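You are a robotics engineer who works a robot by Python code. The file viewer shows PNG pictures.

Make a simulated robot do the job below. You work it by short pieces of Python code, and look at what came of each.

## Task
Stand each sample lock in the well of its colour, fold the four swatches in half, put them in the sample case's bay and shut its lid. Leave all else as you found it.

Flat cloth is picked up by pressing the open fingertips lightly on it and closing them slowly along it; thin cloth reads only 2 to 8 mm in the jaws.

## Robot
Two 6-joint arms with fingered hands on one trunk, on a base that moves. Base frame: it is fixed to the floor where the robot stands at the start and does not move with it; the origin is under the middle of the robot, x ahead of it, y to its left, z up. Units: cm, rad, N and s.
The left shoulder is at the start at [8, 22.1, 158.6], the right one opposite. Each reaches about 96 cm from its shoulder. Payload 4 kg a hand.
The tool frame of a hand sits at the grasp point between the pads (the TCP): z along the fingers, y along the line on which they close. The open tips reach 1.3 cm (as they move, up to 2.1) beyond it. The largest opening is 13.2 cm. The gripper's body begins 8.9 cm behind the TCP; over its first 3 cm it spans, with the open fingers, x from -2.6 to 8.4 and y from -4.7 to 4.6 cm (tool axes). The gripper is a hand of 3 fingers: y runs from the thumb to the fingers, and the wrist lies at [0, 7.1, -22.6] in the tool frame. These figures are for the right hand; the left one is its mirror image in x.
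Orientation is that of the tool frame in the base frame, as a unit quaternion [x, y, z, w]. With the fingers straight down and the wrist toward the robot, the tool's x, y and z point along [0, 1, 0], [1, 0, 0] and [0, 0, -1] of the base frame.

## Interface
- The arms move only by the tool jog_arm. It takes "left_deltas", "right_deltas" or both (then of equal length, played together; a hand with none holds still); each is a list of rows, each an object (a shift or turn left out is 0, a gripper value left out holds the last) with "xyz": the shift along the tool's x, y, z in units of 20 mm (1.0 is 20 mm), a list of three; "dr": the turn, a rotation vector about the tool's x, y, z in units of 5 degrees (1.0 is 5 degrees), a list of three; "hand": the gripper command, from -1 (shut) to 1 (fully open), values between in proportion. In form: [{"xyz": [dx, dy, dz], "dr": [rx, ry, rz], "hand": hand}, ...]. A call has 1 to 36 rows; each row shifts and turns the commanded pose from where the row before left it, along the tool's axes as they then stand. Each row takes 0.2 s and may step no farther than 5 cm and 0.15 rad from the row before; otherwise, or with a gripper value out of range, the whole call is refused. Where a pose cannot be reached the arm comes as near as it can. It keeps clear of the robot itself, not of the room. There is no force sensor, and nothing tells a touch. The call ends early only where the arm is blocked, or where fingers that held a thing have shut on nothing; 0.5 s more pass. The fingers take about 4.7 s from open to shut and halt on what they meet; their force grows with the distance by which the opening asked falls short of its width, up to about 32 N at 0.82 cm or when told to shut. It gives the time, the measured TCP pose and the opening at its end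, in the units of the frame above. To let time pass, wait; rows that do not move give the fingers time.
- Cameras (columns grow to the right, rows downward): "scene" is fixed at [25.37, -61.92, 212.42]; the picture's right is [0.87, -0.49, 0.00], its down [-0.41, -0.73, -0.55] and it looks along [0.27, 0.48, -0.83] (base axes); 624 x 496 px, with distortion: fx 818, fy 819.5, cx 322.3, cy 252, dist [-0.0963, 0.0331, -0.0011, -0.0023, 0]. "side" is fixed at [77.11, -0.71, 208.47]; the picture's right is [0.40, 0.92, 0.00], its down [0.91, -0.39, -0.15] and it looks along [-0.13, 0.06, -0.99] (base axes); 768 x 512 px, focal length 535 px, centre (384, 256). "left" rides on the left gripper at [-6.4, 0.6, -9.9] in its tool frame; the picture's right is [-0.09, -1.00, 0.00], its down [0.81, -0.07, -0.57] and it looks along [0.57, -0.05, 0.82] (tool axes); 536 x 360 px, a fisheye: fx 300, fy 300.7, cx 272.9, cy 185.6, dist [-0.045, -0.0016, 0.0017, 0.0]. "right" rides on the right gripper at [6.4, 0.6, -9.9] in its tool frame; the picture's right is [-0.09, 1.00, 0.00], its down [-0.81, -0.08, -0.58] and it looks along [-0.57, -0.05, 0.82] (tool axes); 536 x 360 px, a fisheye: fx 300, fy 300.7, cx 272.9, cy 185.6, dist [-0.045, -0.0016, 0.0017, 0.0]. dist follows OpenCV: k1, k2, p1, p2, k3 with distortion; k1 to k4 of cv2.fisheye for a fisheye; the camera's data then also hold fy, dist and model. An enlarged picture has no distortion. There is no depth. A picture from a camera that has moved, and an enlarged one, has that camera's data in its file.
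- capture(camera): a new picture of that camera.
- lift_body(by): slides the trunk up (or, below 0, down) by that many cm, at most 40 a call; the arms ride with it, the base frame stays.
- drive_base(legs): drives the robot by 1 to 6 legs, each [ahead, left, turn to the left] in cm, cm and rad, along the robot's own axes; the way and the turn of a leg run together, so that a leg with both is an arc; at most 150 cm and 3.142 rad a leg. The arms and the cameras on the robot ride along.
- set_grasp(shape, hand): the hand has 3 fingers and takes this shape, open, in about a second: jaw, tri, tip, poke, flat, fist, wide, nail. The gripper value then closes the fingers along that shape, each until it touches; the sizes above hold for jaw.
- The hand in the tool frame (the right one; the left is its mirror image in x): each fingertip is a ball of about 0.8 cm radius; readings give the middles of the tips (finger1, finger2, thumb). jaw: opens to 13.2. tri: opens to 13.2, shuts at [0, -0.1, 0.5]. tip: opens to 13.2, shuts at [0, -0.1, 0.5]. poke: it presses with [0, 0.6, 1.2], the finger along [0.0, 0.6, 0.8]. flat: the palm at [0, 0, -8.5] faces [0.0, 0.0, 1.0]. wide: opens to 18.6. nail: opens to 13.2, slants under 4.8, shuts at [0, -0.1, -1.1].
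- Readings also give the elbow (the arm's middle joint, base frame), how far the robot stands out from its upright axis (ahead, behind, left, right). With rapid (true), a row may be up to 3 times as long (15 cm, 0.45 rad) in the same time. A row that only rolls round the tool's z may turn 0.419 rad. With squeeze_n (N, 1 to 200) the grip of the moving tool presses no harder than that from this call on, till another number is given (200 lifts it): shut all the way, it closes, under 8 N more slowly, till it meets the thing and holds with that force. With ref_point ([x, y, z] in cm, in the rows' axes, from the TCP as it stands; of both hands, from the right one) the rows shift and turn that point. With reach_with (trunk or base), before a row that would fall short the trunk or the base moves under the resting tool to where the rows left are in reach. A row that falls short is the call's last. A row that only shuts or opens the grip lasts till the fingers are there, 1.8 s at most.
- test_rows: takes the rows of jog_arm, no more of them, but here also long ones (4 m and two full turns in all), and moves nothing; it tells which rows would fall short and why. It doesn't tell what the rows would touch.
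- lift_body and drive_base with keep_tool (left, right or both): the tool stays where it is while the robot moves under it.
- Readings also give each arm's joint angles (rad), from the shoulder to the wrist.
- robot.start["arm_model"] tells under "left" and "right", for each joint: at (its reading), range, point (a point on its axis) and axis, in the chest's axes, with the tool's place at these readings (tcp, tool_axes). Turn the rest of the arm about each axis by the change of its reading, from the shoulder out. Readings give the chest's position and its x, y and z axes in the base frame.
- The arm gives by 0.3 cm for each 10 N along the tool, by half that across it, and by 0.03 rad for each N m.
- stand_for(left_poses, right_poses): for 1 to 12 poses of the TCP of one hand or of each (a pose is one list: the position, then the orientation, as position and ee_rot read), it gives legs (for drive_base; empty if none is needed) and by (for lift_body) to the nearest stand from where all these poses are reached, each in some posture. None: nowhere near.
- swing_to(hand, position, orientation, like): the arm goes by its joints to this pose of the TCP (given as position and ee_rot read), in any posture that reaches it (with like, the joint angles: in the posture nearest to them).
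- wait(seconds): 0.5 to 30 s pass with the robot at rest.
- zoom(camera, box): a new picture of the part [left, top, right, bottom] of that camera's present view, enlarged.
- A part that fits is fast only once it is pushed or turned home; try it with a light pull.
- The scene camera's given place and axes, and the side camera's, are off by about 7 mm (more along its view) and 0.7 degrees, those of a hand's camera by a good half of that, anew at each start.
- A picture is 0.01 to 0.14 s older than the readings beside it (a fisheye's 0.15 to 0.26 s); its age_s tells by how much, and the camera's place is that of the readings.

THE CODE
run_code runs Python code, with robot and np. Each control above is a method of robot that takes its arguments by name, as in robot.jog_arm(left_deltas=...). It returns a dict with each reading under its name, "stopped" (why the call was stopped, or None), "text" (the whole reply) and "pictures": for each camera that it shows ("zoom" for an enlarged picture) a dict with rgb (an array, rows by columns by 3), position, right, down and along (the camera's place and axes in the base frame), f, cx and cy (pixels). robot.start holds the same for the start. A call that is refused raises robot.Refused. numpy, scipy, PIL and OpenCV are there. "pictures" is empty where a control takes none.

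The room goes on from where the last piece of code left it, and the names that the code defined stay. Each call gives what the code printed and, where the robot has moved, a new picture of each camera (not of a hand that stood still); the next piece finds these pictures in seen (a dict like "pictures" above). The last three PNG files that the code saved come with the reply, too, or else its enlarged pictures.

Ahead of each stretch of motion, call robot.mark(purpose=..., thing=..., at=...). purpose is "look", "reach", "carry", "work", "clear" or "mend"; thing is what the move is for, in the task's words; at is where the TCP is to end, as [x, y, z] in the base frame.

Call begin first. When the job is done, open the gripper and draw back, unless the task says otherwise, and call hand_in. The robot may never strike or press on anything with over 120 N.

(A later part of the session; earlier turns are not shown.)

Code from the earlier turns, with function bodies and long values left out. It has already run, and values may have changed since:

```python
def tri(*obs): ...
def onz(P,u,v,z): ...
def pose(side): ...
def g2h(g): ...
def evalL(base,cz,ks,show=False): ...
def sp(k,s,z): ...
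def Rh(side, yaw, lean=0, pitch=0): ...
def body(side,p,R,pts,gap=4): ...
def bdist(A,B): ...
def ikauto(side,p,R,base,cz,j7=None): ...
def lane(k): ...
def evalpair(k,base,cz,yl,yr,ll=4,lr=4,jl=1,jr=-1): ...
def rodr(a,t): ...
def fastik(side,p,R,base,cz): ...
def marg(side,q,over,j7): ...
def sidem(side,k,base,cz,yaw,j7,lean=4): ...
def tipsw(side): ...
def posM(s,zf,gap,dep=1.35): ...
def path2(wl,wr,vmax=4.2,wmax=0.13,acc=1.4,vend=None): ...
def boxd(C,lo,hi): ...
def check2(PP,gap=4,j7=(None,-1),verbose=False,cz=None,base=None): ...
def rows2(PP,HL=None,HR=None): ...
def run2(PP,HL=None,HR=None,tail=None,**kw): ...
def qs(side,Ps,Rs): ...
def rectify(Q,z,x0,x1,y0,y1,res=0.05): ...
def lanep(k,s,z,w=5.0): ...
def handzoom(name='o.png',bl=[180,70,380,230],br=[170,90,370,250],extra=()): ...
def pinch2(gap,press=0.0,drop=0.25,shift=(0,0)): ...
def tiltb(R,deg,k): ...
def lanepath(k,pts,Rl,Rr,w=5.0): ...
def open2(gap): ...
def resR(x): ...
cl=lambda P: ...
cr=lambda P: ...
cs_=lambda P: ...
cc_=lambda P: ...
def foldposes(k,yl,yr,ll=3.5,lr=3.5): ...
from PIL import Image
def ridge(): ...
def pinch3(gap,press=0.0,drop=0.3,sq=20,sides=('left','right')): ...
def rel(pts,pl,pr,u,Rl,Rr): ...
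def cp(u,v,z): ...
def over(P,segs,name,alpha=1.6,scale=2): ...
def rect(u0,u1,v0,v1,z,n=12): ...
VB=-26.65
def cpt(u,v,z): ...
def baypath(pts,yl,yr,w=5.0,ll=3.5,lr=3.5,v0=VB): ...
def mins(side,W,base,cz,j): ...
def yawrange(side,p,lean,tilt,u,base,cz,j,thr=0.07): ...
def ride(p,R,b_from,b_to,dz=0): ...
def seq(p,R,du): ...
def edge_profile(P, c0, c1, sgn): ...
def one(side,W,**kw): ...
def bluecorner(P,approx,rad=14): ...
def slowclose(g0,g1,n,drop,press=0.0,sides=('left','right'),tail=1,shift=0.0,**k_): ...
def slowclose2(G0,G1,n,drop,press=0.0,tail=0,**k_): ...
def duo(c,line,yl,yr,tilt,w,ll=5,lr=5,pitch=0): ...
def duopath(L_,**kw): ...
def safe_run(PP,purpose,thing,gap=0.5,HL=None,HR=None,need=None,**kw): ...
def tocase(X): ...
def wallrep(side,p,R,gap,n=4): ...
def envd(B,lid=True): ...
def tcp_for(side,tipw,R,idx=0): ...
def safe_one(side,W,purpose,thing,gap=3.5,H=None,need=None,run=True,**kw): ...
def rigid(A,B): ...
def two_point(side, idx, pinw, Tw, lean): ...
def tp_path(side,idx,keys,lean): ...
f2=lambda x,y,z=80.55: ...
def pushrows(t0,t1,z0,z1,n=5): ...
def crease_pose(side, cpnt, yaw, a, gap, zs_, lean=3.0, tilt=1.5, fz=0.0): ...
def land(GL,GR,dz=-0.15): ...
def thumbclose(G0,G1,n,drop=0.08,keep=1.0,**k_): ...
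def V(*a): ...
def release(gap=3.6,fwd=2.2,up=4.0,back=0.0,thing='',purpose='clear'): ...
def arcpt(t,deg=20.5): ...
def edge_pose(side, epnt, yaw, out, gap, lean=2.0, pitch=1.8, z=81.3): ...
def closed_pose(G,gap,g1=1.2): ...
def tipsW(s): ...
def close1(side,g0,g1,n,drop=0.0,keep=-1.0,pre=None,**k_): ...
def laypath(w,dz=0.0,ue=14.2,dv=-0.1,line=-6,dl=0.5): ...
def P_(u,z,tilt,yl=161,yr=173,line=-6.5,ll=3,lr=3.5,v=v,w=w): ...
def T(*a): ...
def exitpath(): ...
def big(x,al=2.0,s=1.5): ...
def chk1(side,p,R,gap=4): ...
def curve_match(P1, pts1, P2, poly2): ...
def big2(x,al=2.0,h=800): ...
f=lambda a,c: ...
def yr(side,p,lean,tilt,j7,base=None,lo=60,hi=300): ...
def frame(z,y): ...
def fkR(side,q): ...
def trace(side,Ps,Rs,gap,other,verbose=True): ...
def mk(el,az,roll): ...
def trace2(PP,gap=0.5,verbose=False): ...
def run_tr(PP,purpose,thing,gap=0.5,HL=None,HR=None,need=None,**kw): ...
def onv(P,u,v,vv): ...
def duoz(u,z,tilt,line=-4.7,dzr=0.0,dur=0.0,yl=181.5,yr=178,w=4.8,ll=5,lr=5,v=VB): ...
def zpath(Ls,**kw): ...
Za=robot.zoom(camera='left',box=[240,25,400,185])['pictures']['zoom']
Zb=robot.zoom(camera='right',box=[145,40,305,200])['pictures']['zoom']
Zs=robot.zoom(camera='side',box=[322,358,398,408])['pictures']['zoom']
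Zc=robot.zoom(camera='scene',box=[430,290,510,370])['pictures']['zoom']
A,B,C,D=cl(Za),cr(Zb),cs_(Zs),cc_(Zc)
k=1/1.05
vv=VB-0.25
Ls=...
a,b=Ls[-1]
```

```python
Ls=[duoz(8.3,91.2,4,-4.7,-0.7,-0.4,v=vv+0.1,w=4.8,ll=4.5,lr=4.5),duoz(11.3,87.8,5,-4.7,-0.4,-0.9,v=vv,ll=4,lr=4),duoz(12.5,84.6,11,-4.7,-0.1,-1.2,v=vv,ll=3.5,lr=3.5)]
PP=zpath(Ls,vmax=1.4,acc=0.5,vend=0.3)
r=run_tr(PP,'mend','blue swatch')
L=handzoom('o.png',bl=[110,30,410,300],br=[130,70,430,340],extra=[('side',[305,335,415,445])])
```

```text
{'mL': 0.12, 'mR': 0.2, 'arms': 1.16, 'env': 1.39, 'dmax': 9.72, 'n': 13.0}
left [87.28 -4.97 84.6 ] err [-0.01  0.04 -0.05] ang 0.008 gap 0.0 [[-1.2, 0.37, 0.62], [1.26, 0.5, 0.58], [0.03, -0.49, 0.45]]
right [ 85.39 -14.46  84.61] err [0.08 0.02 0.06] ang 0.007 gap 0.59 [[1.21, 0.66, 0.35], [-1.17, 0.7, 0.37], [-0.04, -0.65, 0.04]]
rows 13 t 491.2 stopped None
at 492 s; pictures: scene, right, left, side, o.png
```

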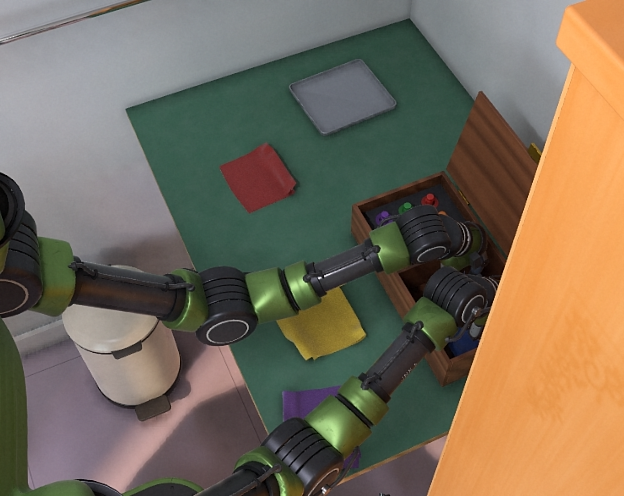

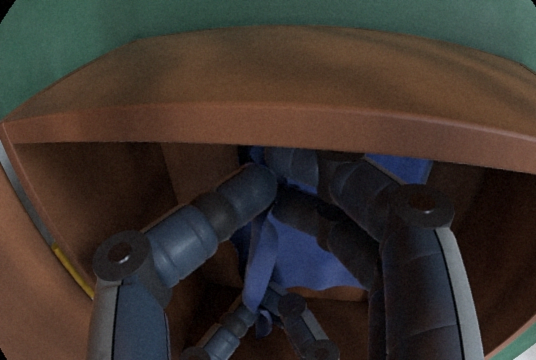

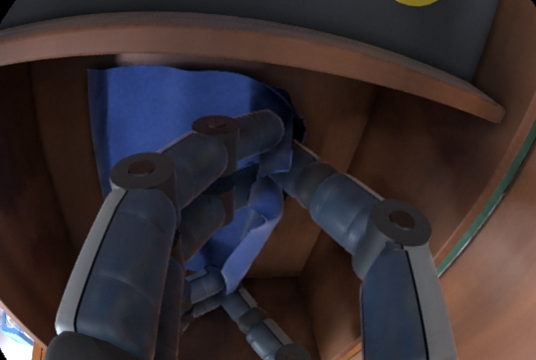

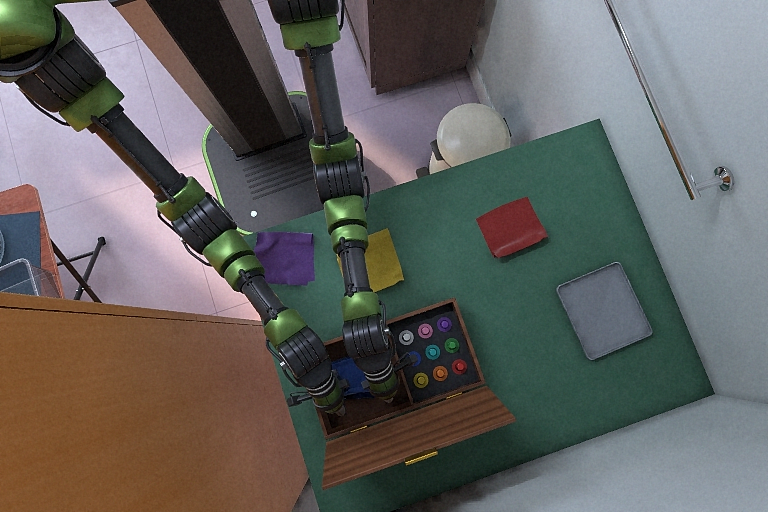

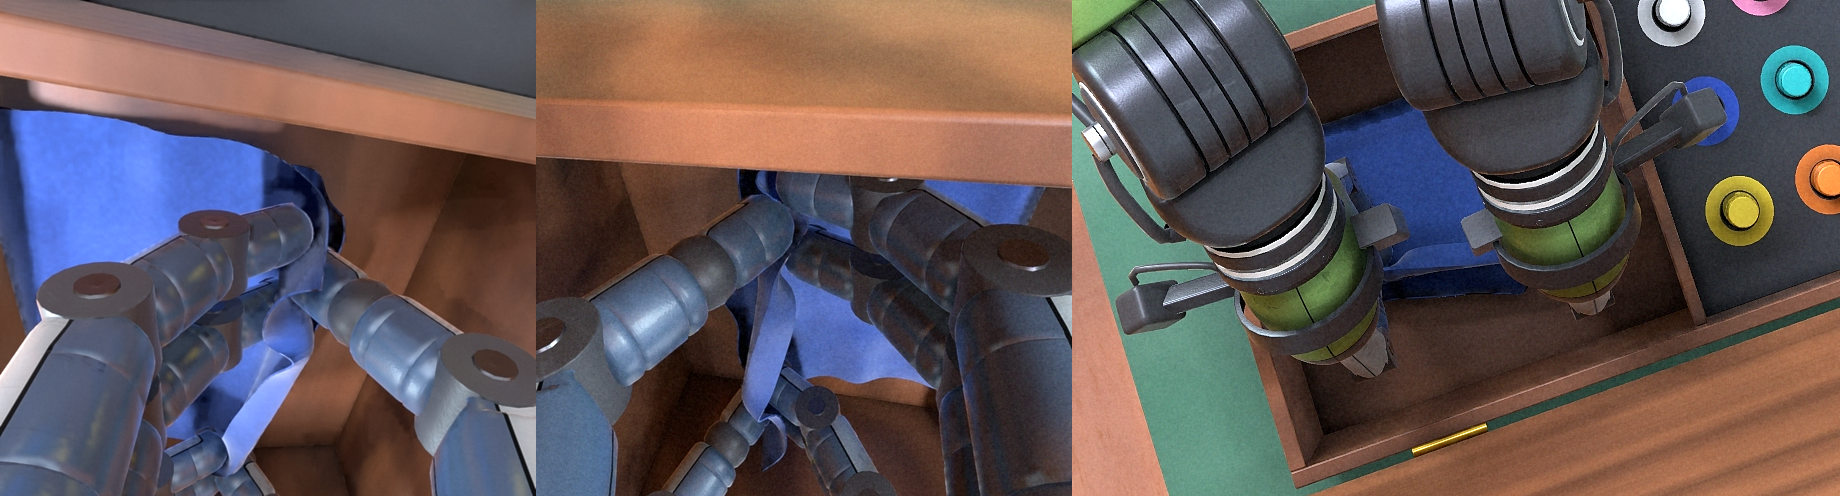

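```python
A,B,C=cl(L[0]),cr(L[1]),cs_(L[2]);A0=cl(seen['left'])
print('crease L',tocase(onz(A0,88,69,81.2)).round(1),'crease mid',[tocase(onz(C,x-1072,y,81.2)).round(1) for x,y in ((1325,124),(1400,97))])
print('lip',[tocase(onz(C,x-1072,y,82.8)).round(1) for x,y in ((1390,300),(1525,293))],'top edge',[tocase(onz(C,x-1072,y,85.5)).round(1) for x,y in ((1400,270),(1497,265))])
a,b=duoz(13.2,83.5,18,-4.7,0,-1.0,v=vv,ll=3.5,lr=3.2)
print(trace2([([a[0]],[a[1]]),([b[0]],[b[1]])]),wallrep('left',*a,2.6,3),wallrep('right',*b,2.6,3))
```

```text
crease L [  4.8 -19.6  81.2] crease mid [array([  4.8, -31.4,  81.2]), array([  4.7, -27.4,  81.2])]
lip [array([ 13.9, -30.8,  82.8]), array([ 15.7, -24.4,  82.8])] top edge [array([ 12.5, -29.6,  85.5]), array([ 13.7, -25.1,  85.5])]
{'mL': np.float64(0.2), 'mR': np.float64(0.3), 'arms': np.float64(1.03), 'env': np.float64(1.24), 'dmax': np.float64(9.65), 'n': 1} [(0.87, 'far', 't_mid'), (1.74, 'far', 't_dist'), (2.05, 'div', 'cam')] [(1.44, 'right', 'fb_base'), (1.53, 'right', 'fb_mid'), (1.79, 'far', 't_mid')]
at 492 s; pictures: none, as the robot has not moved
```

```python
PP=zpath([(a,b)],vmax=0.8,acc=0.4)
r=run_tr(PP,'mend','blue swatch')
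robot.mark(purpose='clear',thing='blue swatch',at=[float(x) for x in (a[0]+b[0])/2])
open2(2.6)
L=handzoom('o.png',bl=[80,50,400,330],br=[130,90,430,360],extra=[('side',[305,335,415,445])])
```

```text
{'mL': 0.17, 'mR': 0.25, 'arms': 1.03, 'env': 1.24, 'dmax': 9.67, 'n': 4.0}
left [87.82 -5.01 83.51] err [-0.07  0.05  0.01] ang 0.002 gap 0.0 [[-1.23, 0.41, 0.55], [1.26, 0.5, 0.58], [0.03, -0.49, 0.45]]
right [ 86.14 -14.49  83.51] err [0.03 0.06 0.01] ang 0.002 gap 0.59 [[1.21, 0.66, 0.35], [-1.17, 0.7, 0.37], [-0.04, -0.65, 0.04]]
rows 4 t 493.6 stopped None
2.67 2.49 None
at 495 s; pictures: scene, right, left, side, o.png
```

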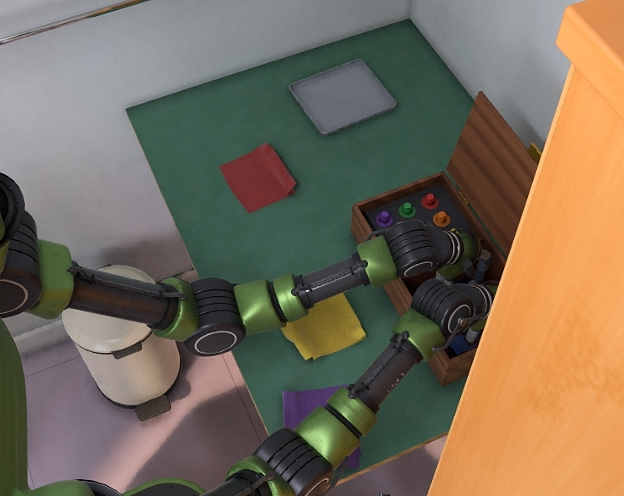

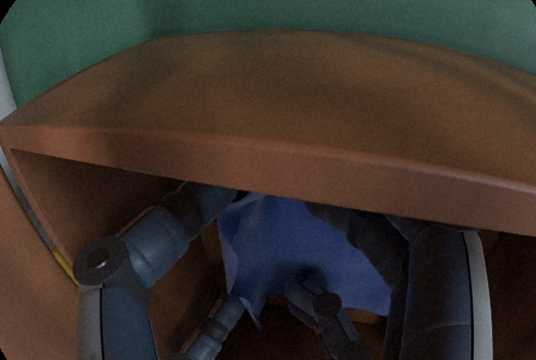

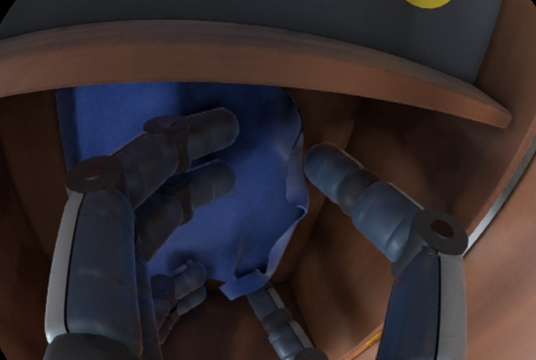

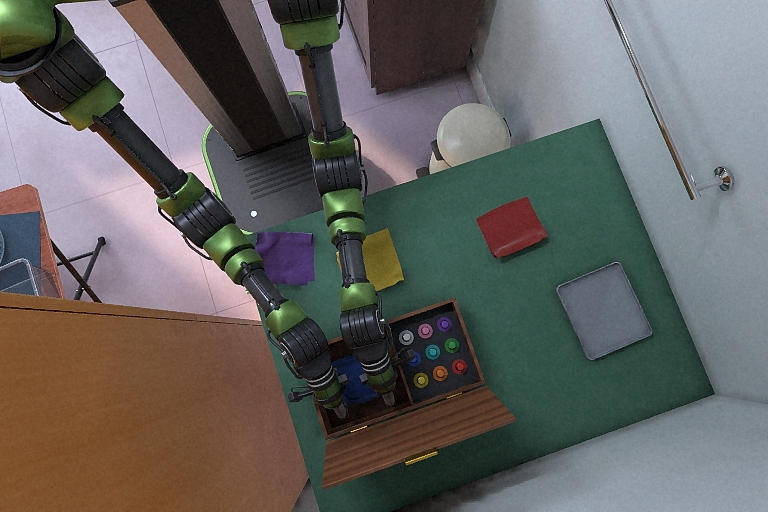

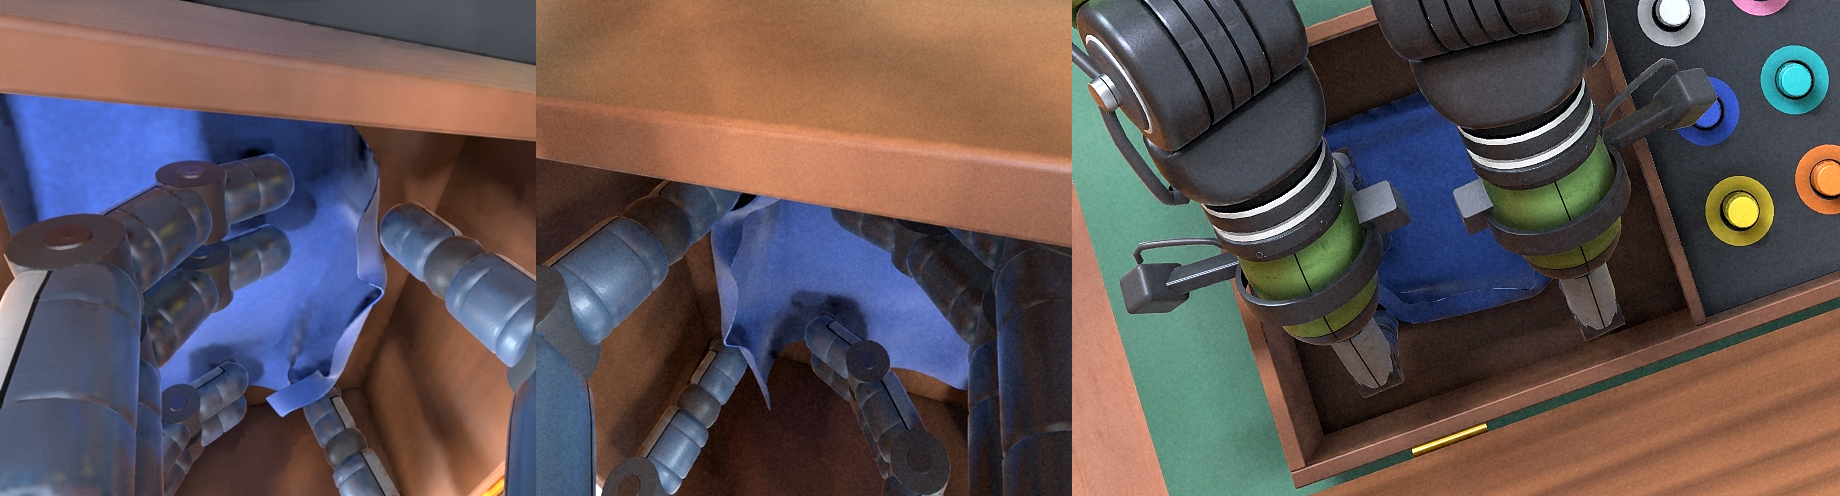

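```python
Ls=[duoz(13.7,86.5,20,-4.7,0,-0.7,v=vv,ll=4,lr=4),duoz(12.0,91.0,17,-4.7,0,0,v=VB,w=4.9,ll=5,lr=5),duoz(3,93.4,11,-4.7,v=VB+1.5,w=5,yl=183,yr=178),duoz(-7,92.6,7,-4.7,v=VB+5,w=5,yl=186,yr=178),
    duo(np.array([57.0,3.6,85.5]),-4.5,190,178,1,5.0,5,4)]
PP=zpath(Ls,vmax=3.2,acc=0.6);n=len(PP[0][0]);H=[None]*8+[g2h(4.2)]*(n-8)
r=run_tr(PP,'reach','yellow swatch',gap=2.6,HL=H,HR=H)
L=handzoom('o.png',bl=[110,20,450,300],br=[90,20,430,300],extra=[('side',[305,325,415,435])])
Zs=robot.zoom(camera='side',box=[322,345,407,415])['pictures']['zoom'];Zc=robot.zoom(camera='scene',box=[410,255,510,355])['pictures']['zoom']
Image.fromarray(np.hstack([big(x,2.2,1.35) for x in (Zs,Zc)])).save('p.png')
```

```text
{'mL': 0.08, 'mR': 0.21, 'arms': 1.06, 'env': 1.0, 'dmax': 10.02, 'n': 19.0}
left [57.49  8.59 85.49] err [ 0.1   0.01 -0.01] ang 0.003 gap 4.2 [[-1.17, 2.95, 0.47], [1.14, 2.78, 0.5], [0.04, -3.03, 0.4]]
right [56.62 -1.33 85.55] err [0.01 0.05 0.05] ang 0.004 gap 4.12 [[1.21, 2.92, 0.47], [-1.15, 2.9, 0.47], [-0.02, -2.92, 0.42]]
rows 19 t 499.8 stopped None
at 500 s; pictures: scene, right, left, side, o.png, p.png
```

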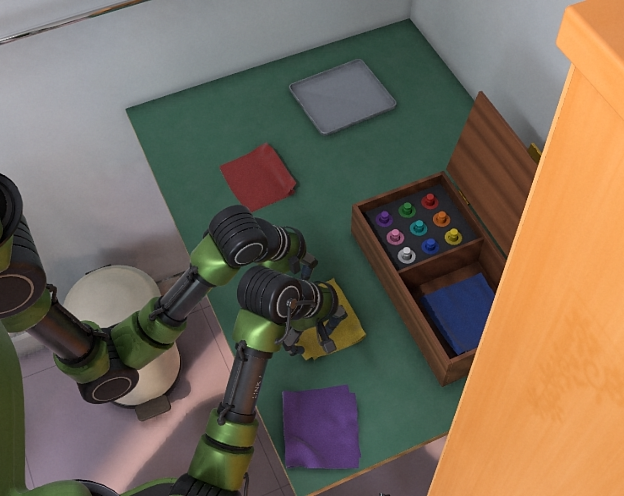

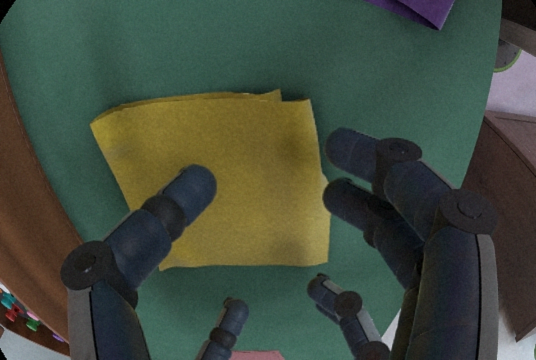

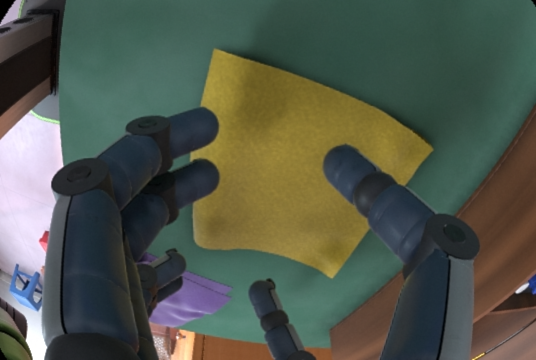

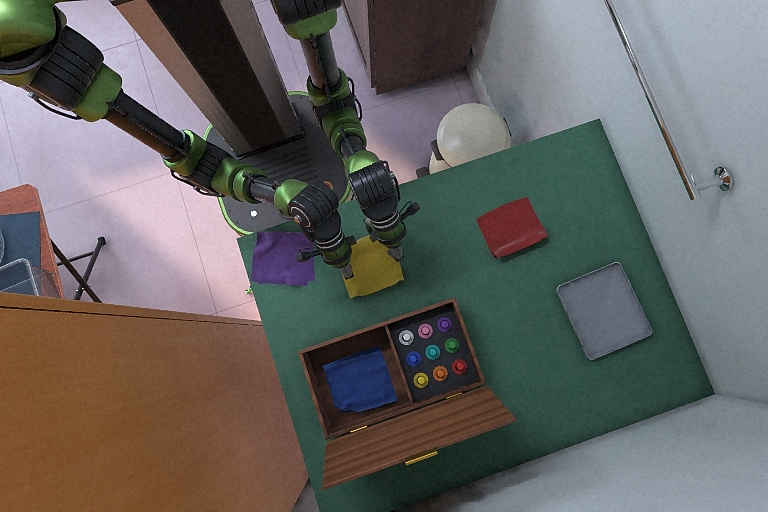

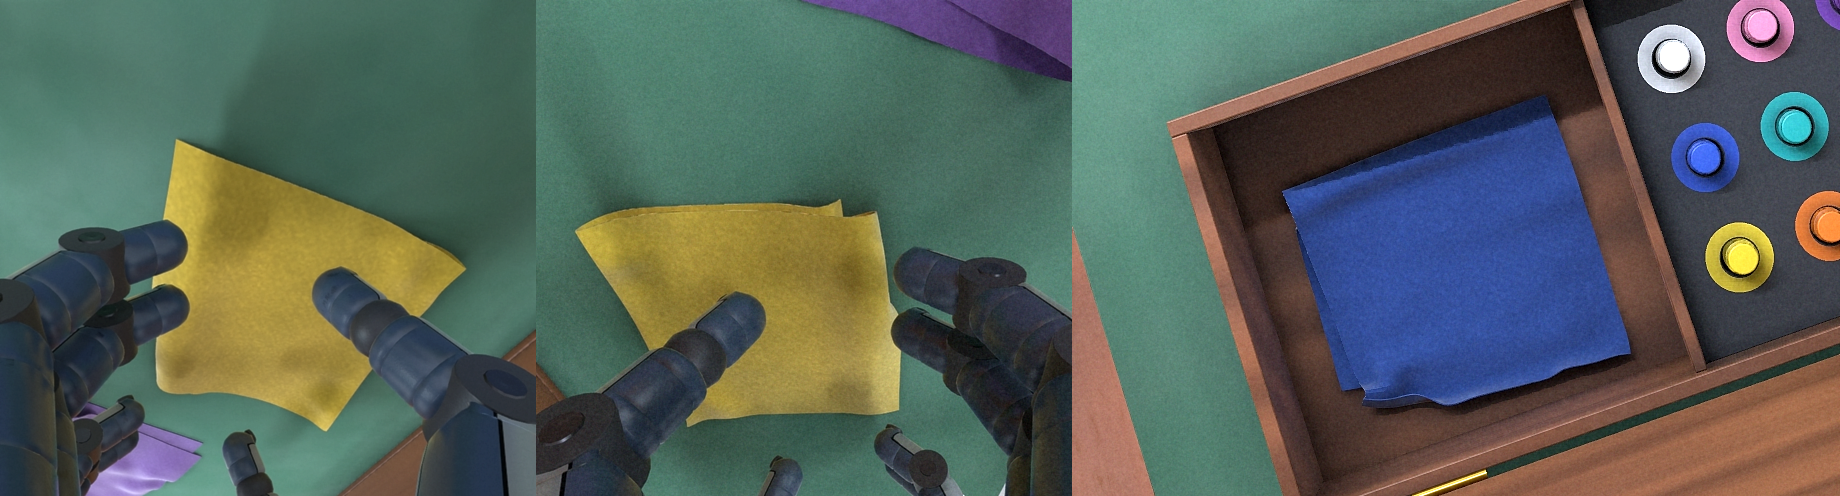

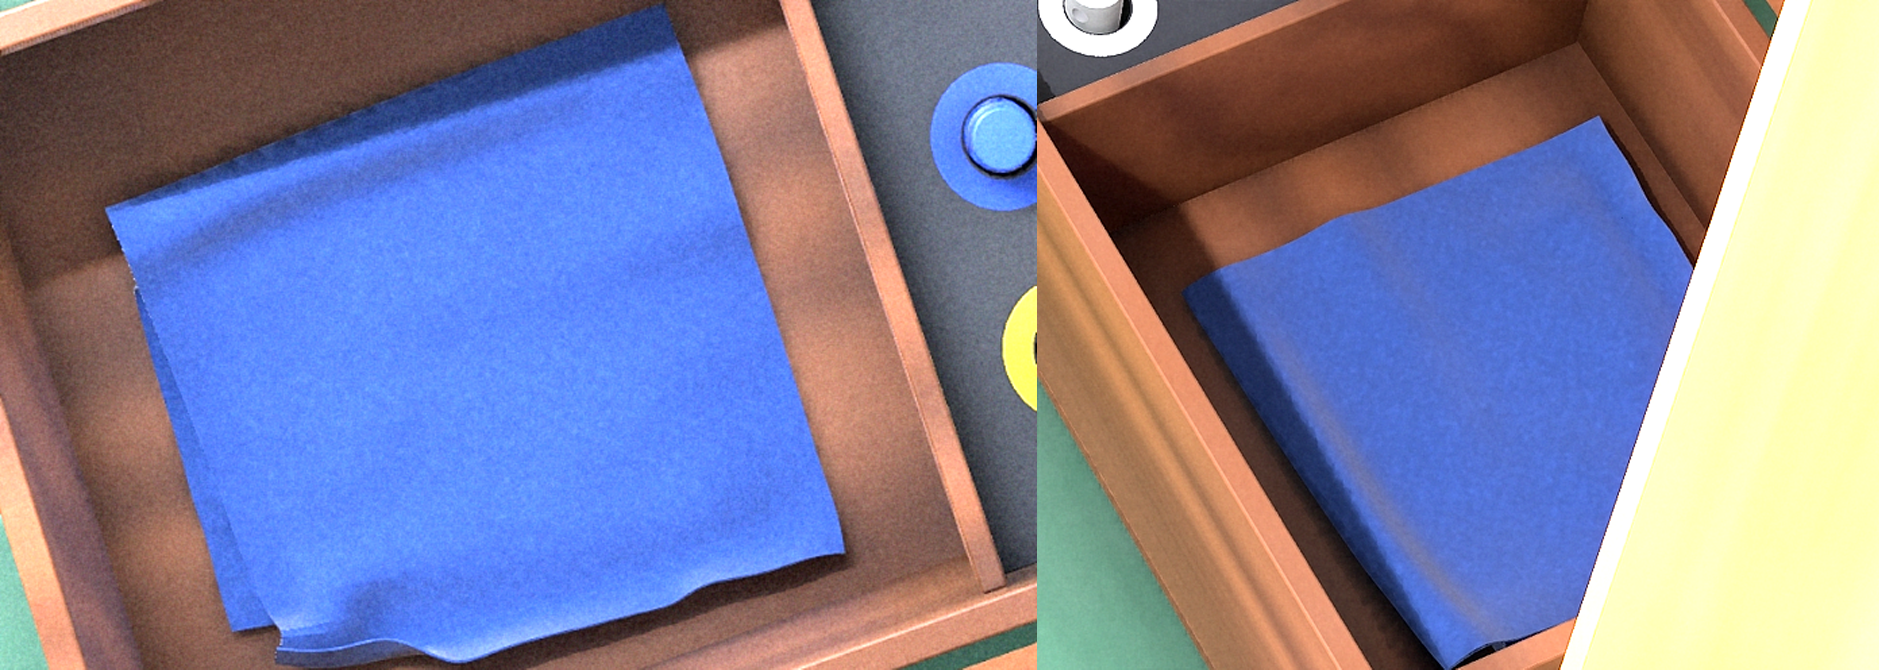

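```python
C=cs_(Zs);k=1/1.35
for nm,uv in dict(crR=(105,208),crL=(667,5),topL=(845,553),topR=(276,662),botR=(232,631)).items(): print(nm,tocase(onz(C,uv[0]*k,uv[1]*k,81.2)).round(1))
Za=robot.zoom(camera='left',box=[150,30,400,280])['pictures']['zoom'];Zb=robot.zoom(camera='right',box=[220,70,360,210])['pictures']['zoom'];Zc=robot.zoom(camera='scene',box=[265,290,375,370])['pictures']['zoom']
Image.fromarray(np.hstack([big(x,1.5,1.15) for x in (Za,Zb,Zc)])).save('o.png')
```

```text
crR [  5.1 -33.7  81.2]
crL [  4.8 -19.6  81.2]
topL [ 18.2 -19.6  81.2]
topR [ 16.3 -33.1  81.2]
botR [ 15.3 -33.8  81.2]
at 500 s; pictures: o.png
```

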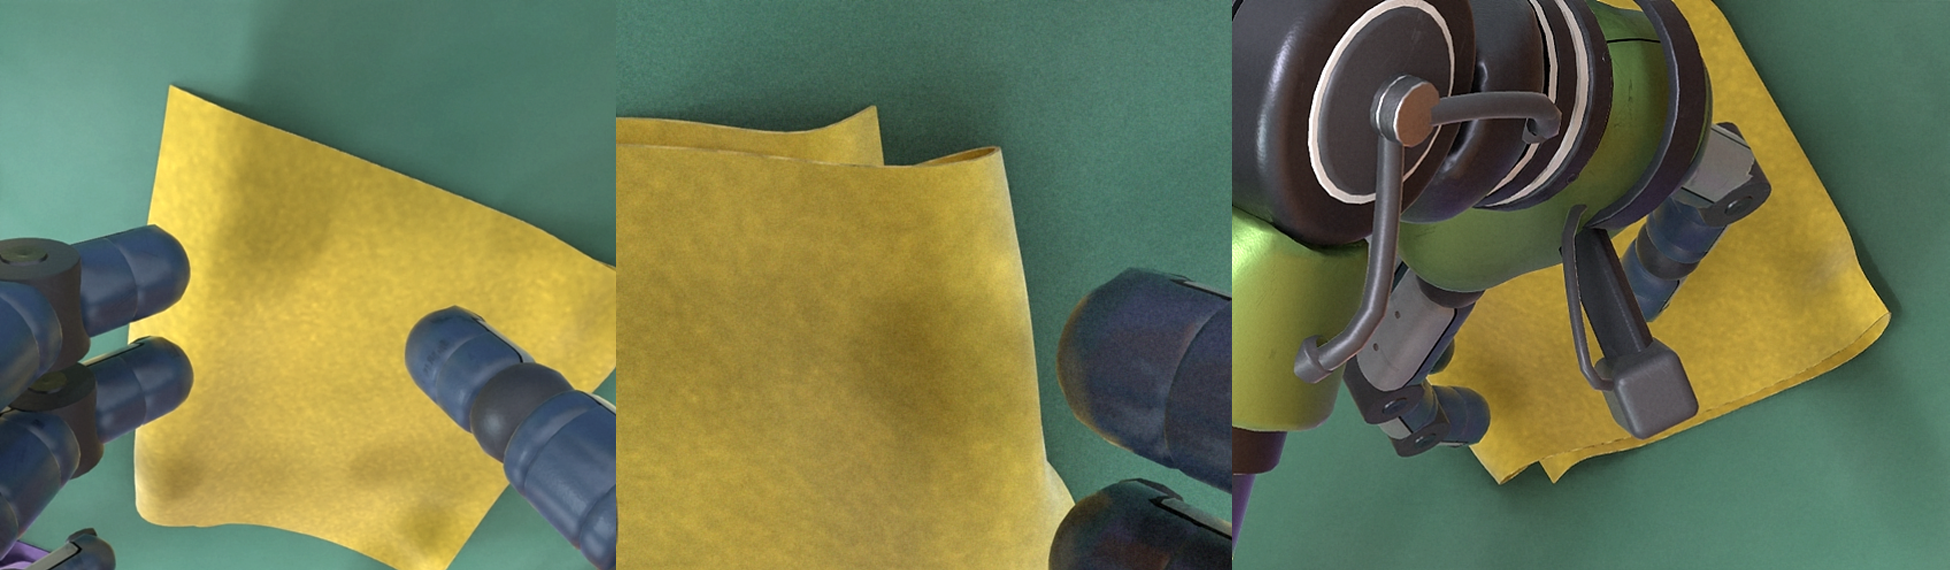

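```python
A,B,C=cl(Za),cr(Zb),cc_(Zc);k=1/1.15
print('topR fold',tri((B,(1000-616)*k,147*k),(C,(1501-1232)*k,484*k)))
print('botR',tri((B,(875-616)*k,105*k),(C,(1556-1232)*k,483*k)))
print('top tuck start on side',tri((B,(915-616)*k,165*k),(C,(1535-1232)*k,461*k)))
print('topL',onz(A,171*k,85*k,80.2),'edge',[onz(A,x*k,y*k,80.2).round(1) for x,y in ((148,222),(129,335),(135,470))])
print('right cam edge',[onz(B,(x-616)*k,y*k,80.4).round(1) for x,y in ((1020,280),(1045,460),(1075,505))])
A1,B1=cl(L[0]),cr(L[1])
print('crease L',onz(A1,466,268,80.6),'crease R',onz(B1,575-536,231,80.6),'side R bottom',[onz(B,(x-616)*k,y*k,80.05).round(1) for x,y in ((620,118),(800,131))],'side R top',[onz(B,(x-616)*k,y*k,80.25).round(1) for x,y in ((620,145),(880,165))])
print('side L',[onz(A,x*k,y*k,80.2).round(1) for x,y in ((300,135),(450,195),(615,268))])
```

```text
topR fold (array([54.64, -2.69, 80.57]), [0.01, 0.01])
botR (array([56.05, -3.24, 80.19]), [0.01, 0.01])
top tuck start on side (array([55.64, -2.85, 81.21]), [0.01, 0.01])
topL [53.94 11.12 80.2 ] edge [array([53.8,  7.8, 80.2]), array([53.7,  4.1, 80.2]), array([54.4, -1.7, 80.2])]
right cam edge [array([54.5, -0.8, 80.4]), array([54.2,  2.1, 80.4]), array([53.8,  3. , 80.4])]
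crease L [68.12  9.22 80.6 ] crease R [67.39 -3.46 80.6 ] side R bottom [array([59.1, -3.4, 80. ]), array([57., -3., 80.])] side R top [array([59.2, -3.2, 80.2]), array([56.1, -2.5, 80.2])]
side L [array([57. , 10.8, 80.2]), array([60.9, 10.4, 80.2]), array([66.1,  9.8, 80.2])]
at 500 s; pictures: none, as the robot has not moved
```

```python
Zs=robot.zoom(camera='side',box=[335,250,415,305])['pictures']['zoom'];Za2=robot.zoom(camera='left',box=[370,100,450,180])['pictures']['zoom'];Zb2=robot.zoom(camera='right',box=[75,75,175,175])['pictures']['zoom']
Image.fromarray(np.hstack([big(x,1.5,1.0) for x in (Za2,Zb2,Zs)])).save('o.png')
```

```text
at 500 s; pictures: o.png
```

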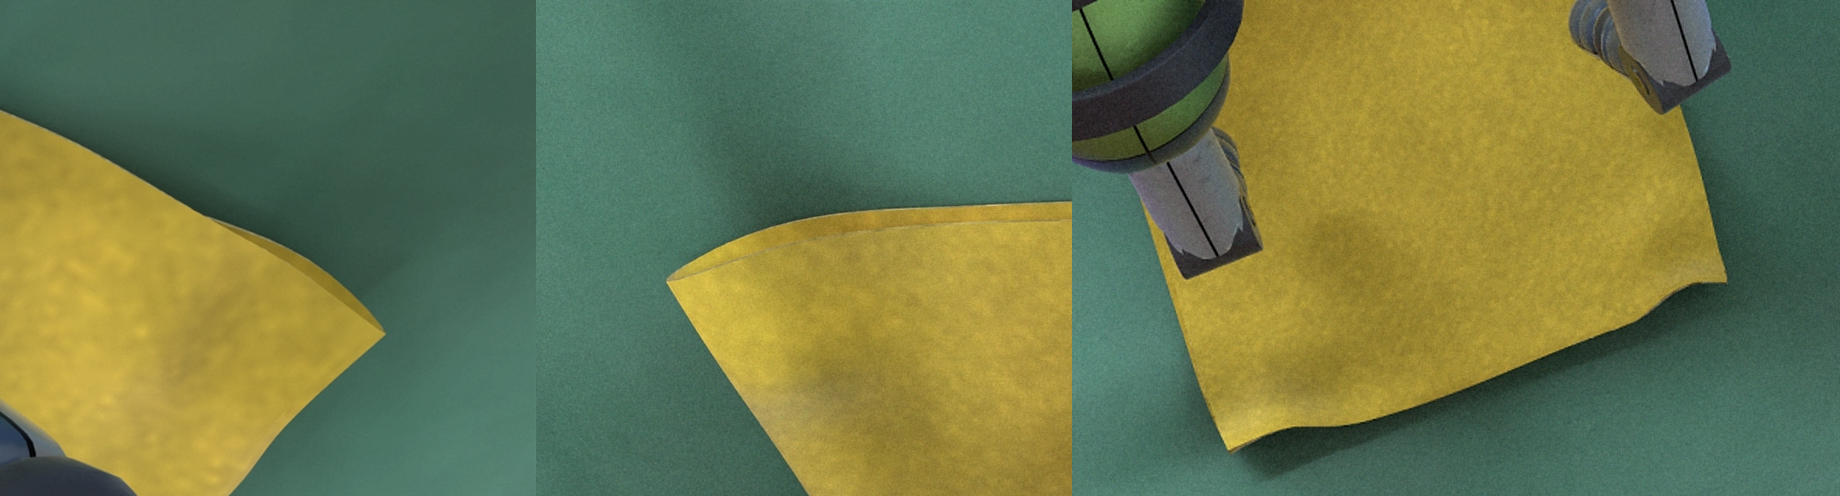

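```python
A2,B2,C2=cl(Za2),cr(Zb2),cs_(Zs)
cL=tri((A2,386,334),(C2,1727-1072,282));cR=tri((B2,667-536,281),(C2,1228-1072,451));print(cL,cR)
print('top L len',np.linalg.norm(cL[0]-[53.94,11.12,80.2]),'bottom R len',np.linalg.norm(cR[0]-[56.05,-3.24,80.19]),'top R to fold',np.linalg.norm(cR[0]-[54.64,-2.69,80.57]))
print('crease mid',[onz(C2,x-1072,y,80.8).round(1) for x,y in ((1350,424),(1500,373),(1630,323))])
```

```text
(array([67.36,  9.62, 81.53]), [0.05, 0.05]) (array([66.36, -3.83, 81.78]), [0.04, 0.04])
top L len 13.56922555900908 bottom R len 10.449568090140257 top R to fold 11.838412797010562
crease mid [array([66.9, -0.7, 80.8]), array([67.2,  3.4, 80.8]), array([67.3,  7. , 80.8])]
at 500 s; pictures: none, as the robot has not moved
```

```python
def thumb_pose(side,tpt,yaw,gap,lean,pitch,zt):
    # TCP such that the thumb's middle is at tpt (x,y), at height zt
    R=Rh(side,yaw,lean,pitch);return np.r_[tpt,zt]-R@np.array([0,-(gap/2+0.85),0.42]),R
ax=np.array([np.cos(np.radians(-4.3)),np.sin(np.radians(-4.3))])
gap=2.3
for yl,yr_,ll,lr in ((189,181,2.5,2.5),(188,180,3,2.5),(188,183,2,2)):
    GL=thumb_pose('left',np.array([67.3,7.75])+0.8*ax+[0,0.2],yl,gap,ll,-3,80.92);GR=thumb_pose('right',np.array([66.55,-1.9])+0.8*ax,yr_,gap,lr,-3,80.92)
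    print(GL[0],GR[0],trace2([([GL[0]],[GL[1]]),([GR[0]],[GR[1]])],gap))
    for s,G in (('left',GL),('right',GR)): print([ (G[0]+G[1]@np.array(t)).round(2) for t in ([1.2,gap/2+0.8,0.5],[-1.2,gap/2+0.8,0.5])])
```

```text
[66.14  7.6  81.44] [65.37 -2.02 81.44] {'mL': np.float64(0.07), 'mR': np.float64(0.4), 'arms': np.float64(0.01), 'env': np.float64(2.41), 'dmax': np.float64(9.65), 'n': 1}
[array([64.38,  6.09, 81.1 ]), array([64.01,  8.46, 80.99])]
[array([63.42, -3.23, 80.99]), array([63.38, -0.84, 81.1 ])]
[66.14  7.64 81.44] [65.37 -1.98 81.44] {'mL': np.float64(0.06), 'mR': np.float64(0.41), 'arms': np.float64(0.21), 'env': np.float64(2.41), 'dmax': np.float64(9.66), 'n': 1}
[array([64.35,  6.16, 81.11]), array([64.02,  8.53, 80.98])]
[array([63.4 , -3.16, 80.99]), array([63.4 , -0.77, 81.1 ])]
[66.14  7.63 81.44] [65.38 -2.08 81.44] {'mL': np.float64(0.05), 'mR': np.float64(0.36), 'arms': np.float64(0.01), 'env': np.float64(2.42), 'dmax': np.float64(9.74), 'n': 1}
[array([64.35,  6.16, 81.09]), array([64.02,  8.53, 81.  ])]
[array([63.47, -3.37, 81.  ]), array([63.34, -0.97, 81.09])]
at 500 s; pictures: none, as the robot has not moved
```

```python
for yl,yr_,ll,lr in ((188.5,180,3.5,3),(188.5,182,4,3)):
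    GL=thumb_pose('left',np.array([68.1,8.4]),yl,gap,ll,-3,80.92);GR=thumb_pose('right',np.array([67.35,-1.95]),yr_,gap,lr,-3,80.92)
    print(GL[0],GR[0],trace2([([GL[0]],[GL[1]]),([GR[0]],[GR[1]])],gap))
    for s,G in (('left',GL),('right',GR)): print([ (G[0]+G[1]@np.array(t)).round(2) for t in ([1.2,gap/2+0.8,0.5],[-1.2,gap/2+0.8,0.5])])
up=np.array([0,0,1.9])
PP=path2([(GL[0]+[-2.5,0,3.6],GL[1]),(GL[0]+up,GL[1])],[(GR[0]+[-2.5,0,3.6],GR[1]),(GR[0]+up,GR[1])],vmax=2.2,acc=0.7)
n=len(PP[0][0]);H=[g2h(gap)]*n
r=run_tr(PP,'reach','yellow swatch',gap=3,HL=H,HR=H)
L=handzoom('o.png',bl=[170,50,400,260],br=[150,60,380,270],extra=[('side',[335,250,415,310])])
```

```text
[66.14  8.14 81.44] [65.37 -1.98 81.44] {'mL': np.float64(0.06), 'mR': np.float64(0.41), 'arms': np.float64(1.05), 'env': np.float64(2.4), 'dmax': np.float64(10.15), 'n': 1}
[array([64.37,  6.64, 81.12]), array([64.02,  9.01, 80.97])]
[array([63.4 , -3.15, 80.98]), array([63.4 , -0.76, 81.11])]
[66.14  8.14 81.44] [65.38 -2.05 81.44] {'mL': np.float64(0.06), 'mR': np.float64(0.38), 'arms': np.float64(1.52), 'env': np.float64(2.4), 'dmax': np.float64(10.22), 'n': 1}
[array([64.37,  6.64, 81.13]), array([64.02,  9.01, 80.96])]
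[array([63.45, -3.29, 80.98]), array([63.36, -0.9 , 81.11])]
{'mL': 0.05, 'mR': 0.36, 'arms': 1.12, 'env': 2.27, 'dmax': 10.22, 'n': 8.0}
left [66.15  8.15 83.35] err [0.01 0.01 0.01] ang 0.006 gap 2.45 [[-1.24, 1.88, 0.5], [1.2, 1.94, 0.48], [0.02, -2.12, 0.41]]
right [65.36 -2.01 83.28] err [-0.02  0.04 -0.06] ang 0.006 gap 2.21 [[1.28, 1.88, 0.49], [-1.22, 1.87, 0.49], [-0.01, -2.0, 0.42]]
rows 8 t 501.7 stopped None
at 502 s; pictures: scene, right, left, side, o.png
```

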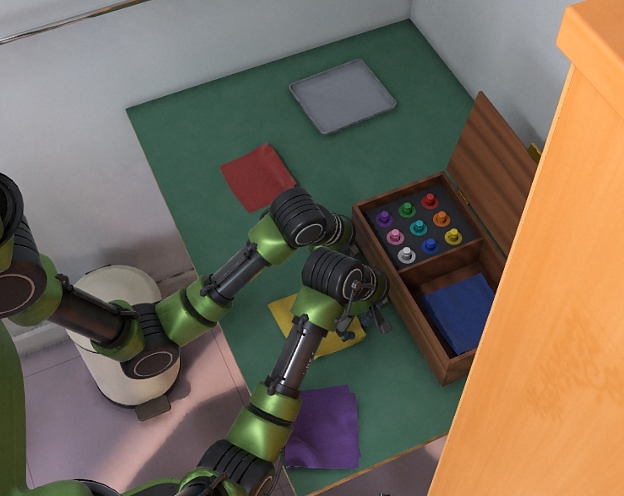

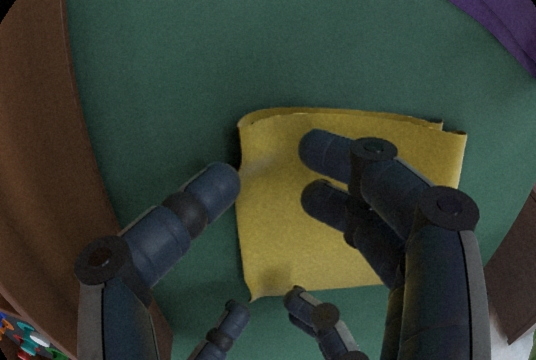

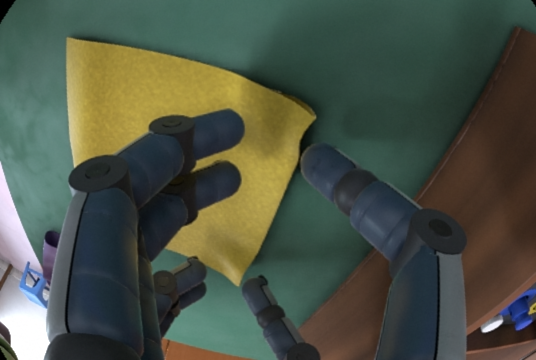

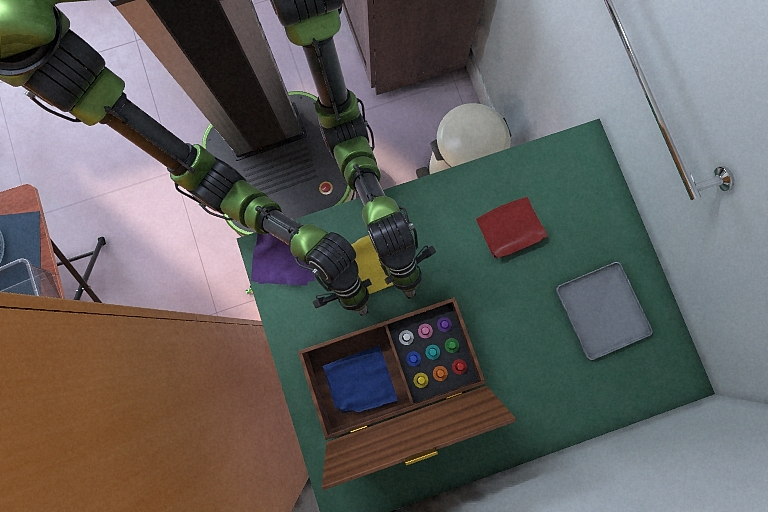

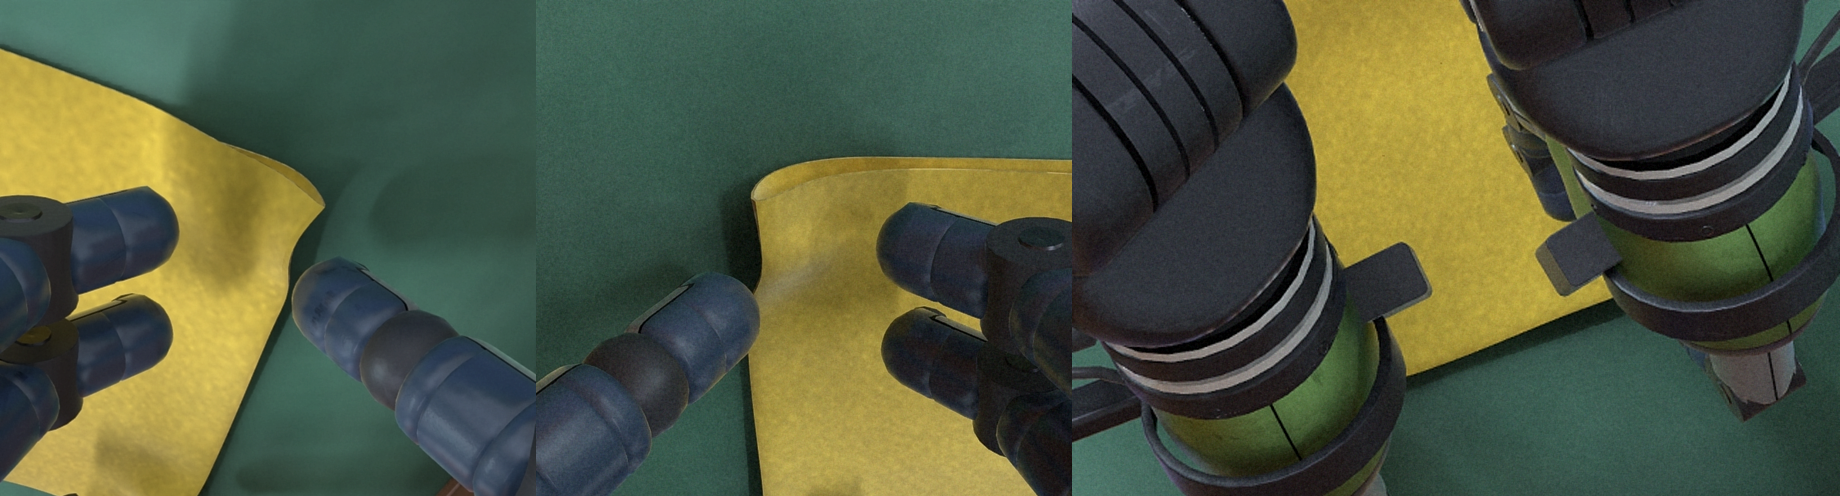

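```python
robot.mark(purpose='reach',thing='yellow swatch',at=[65.8,3.0,81.3])
r=land(GL,GR,dz=-0.2)
for s in ('left','right'): print(s,tipsW(s).tolist())
L=handzoom('o.png',bl=[170,50,400,260],br=[150,60,380,270])
```

```text
left [66.17  8.13 81.51] err [ 0.03 -0.01  0.27] ang 0.009 gap 2.45 [[-1.14, 1.97, 0.45], [1.2, 1.94, 0.48], [0.08, -1.95, 0.42]]
right [65.42 -2.06 81.52] err [ 0.04 -0.01  0.28] ang 0.005 gap 2.32 [[1.28, 1.88, 0.49], [-1.22, 1.87, 0.49], [-0.01, -2.0, 0.42]]
rows 5 t 503.2 stopped None
left [[64.04, 8.93, 81.08], [64.42, 6.63, 81.2], [68.09, 8.31, 81.01]]
right [[63.56, -3.38, 81.05], [63.49, -0.88, 81.19], [67.4, -1.96, 81.0]]
at 503 s; pictures: scene, right, left, side, o.png
```

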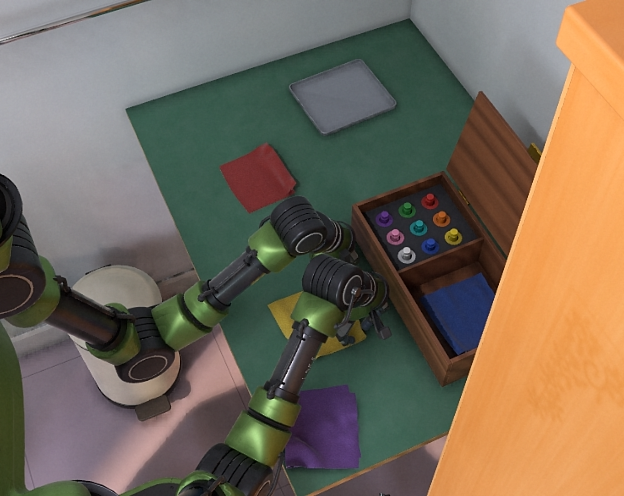

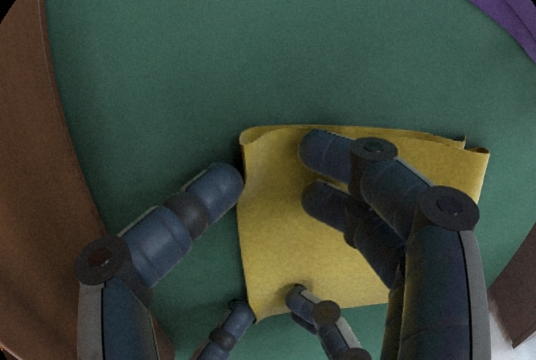

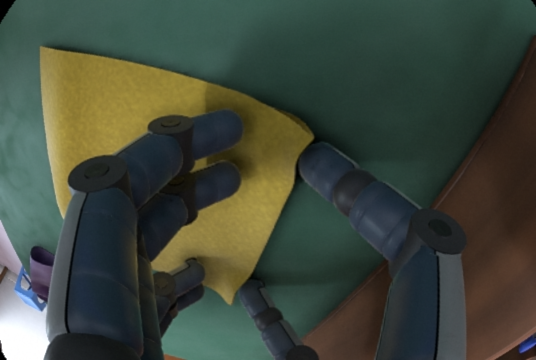

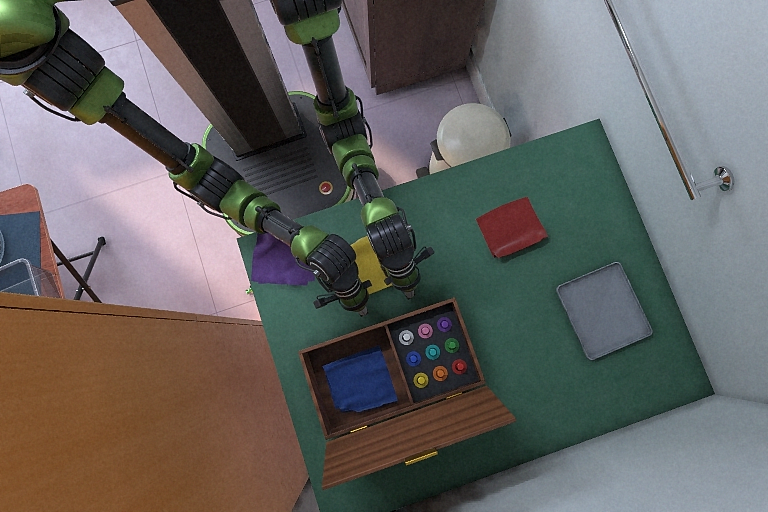

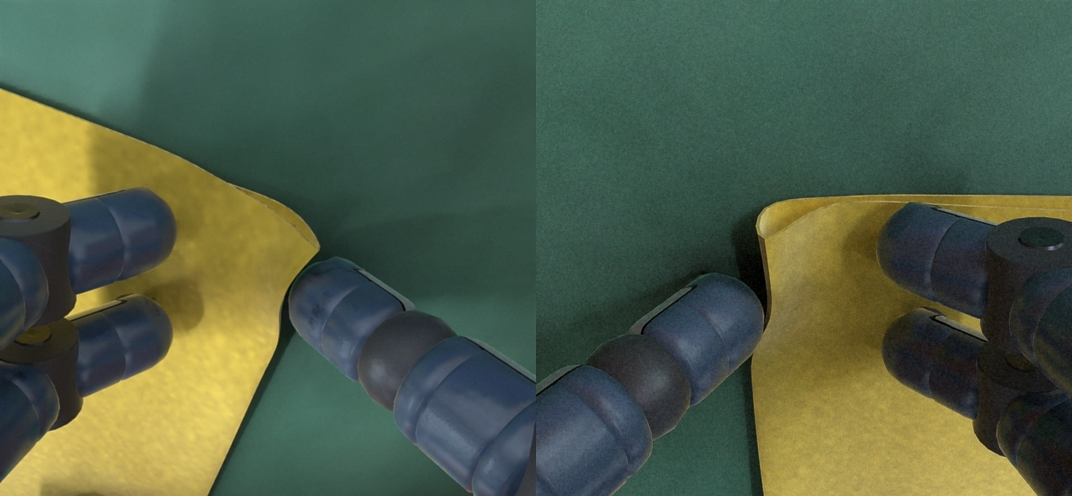

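```python
r=thumbclose((2.4,2.3),(1.2,1.2),4,drop=0.0,keep=-1.0)
L=handzoom('o.png',bl=[170,50,400,260],br=[150,60,380,270])
```

```text
left [66.64, 8.14, 81.35] 1.08 [[-1.21, 0.94, 0.3], [1.18, 0.91, 0.27], [-0.04, -0.66, 0.09]]
right [65.92, -2.06, 81.31] 1.0 [[1.2, 1.03, 0.23], [-1.18, 0.79, 0.35], [0.0, -0.9, 0.15]]
504.6 None
at 505 s; pictures: scene, right, left, side, o.png
```

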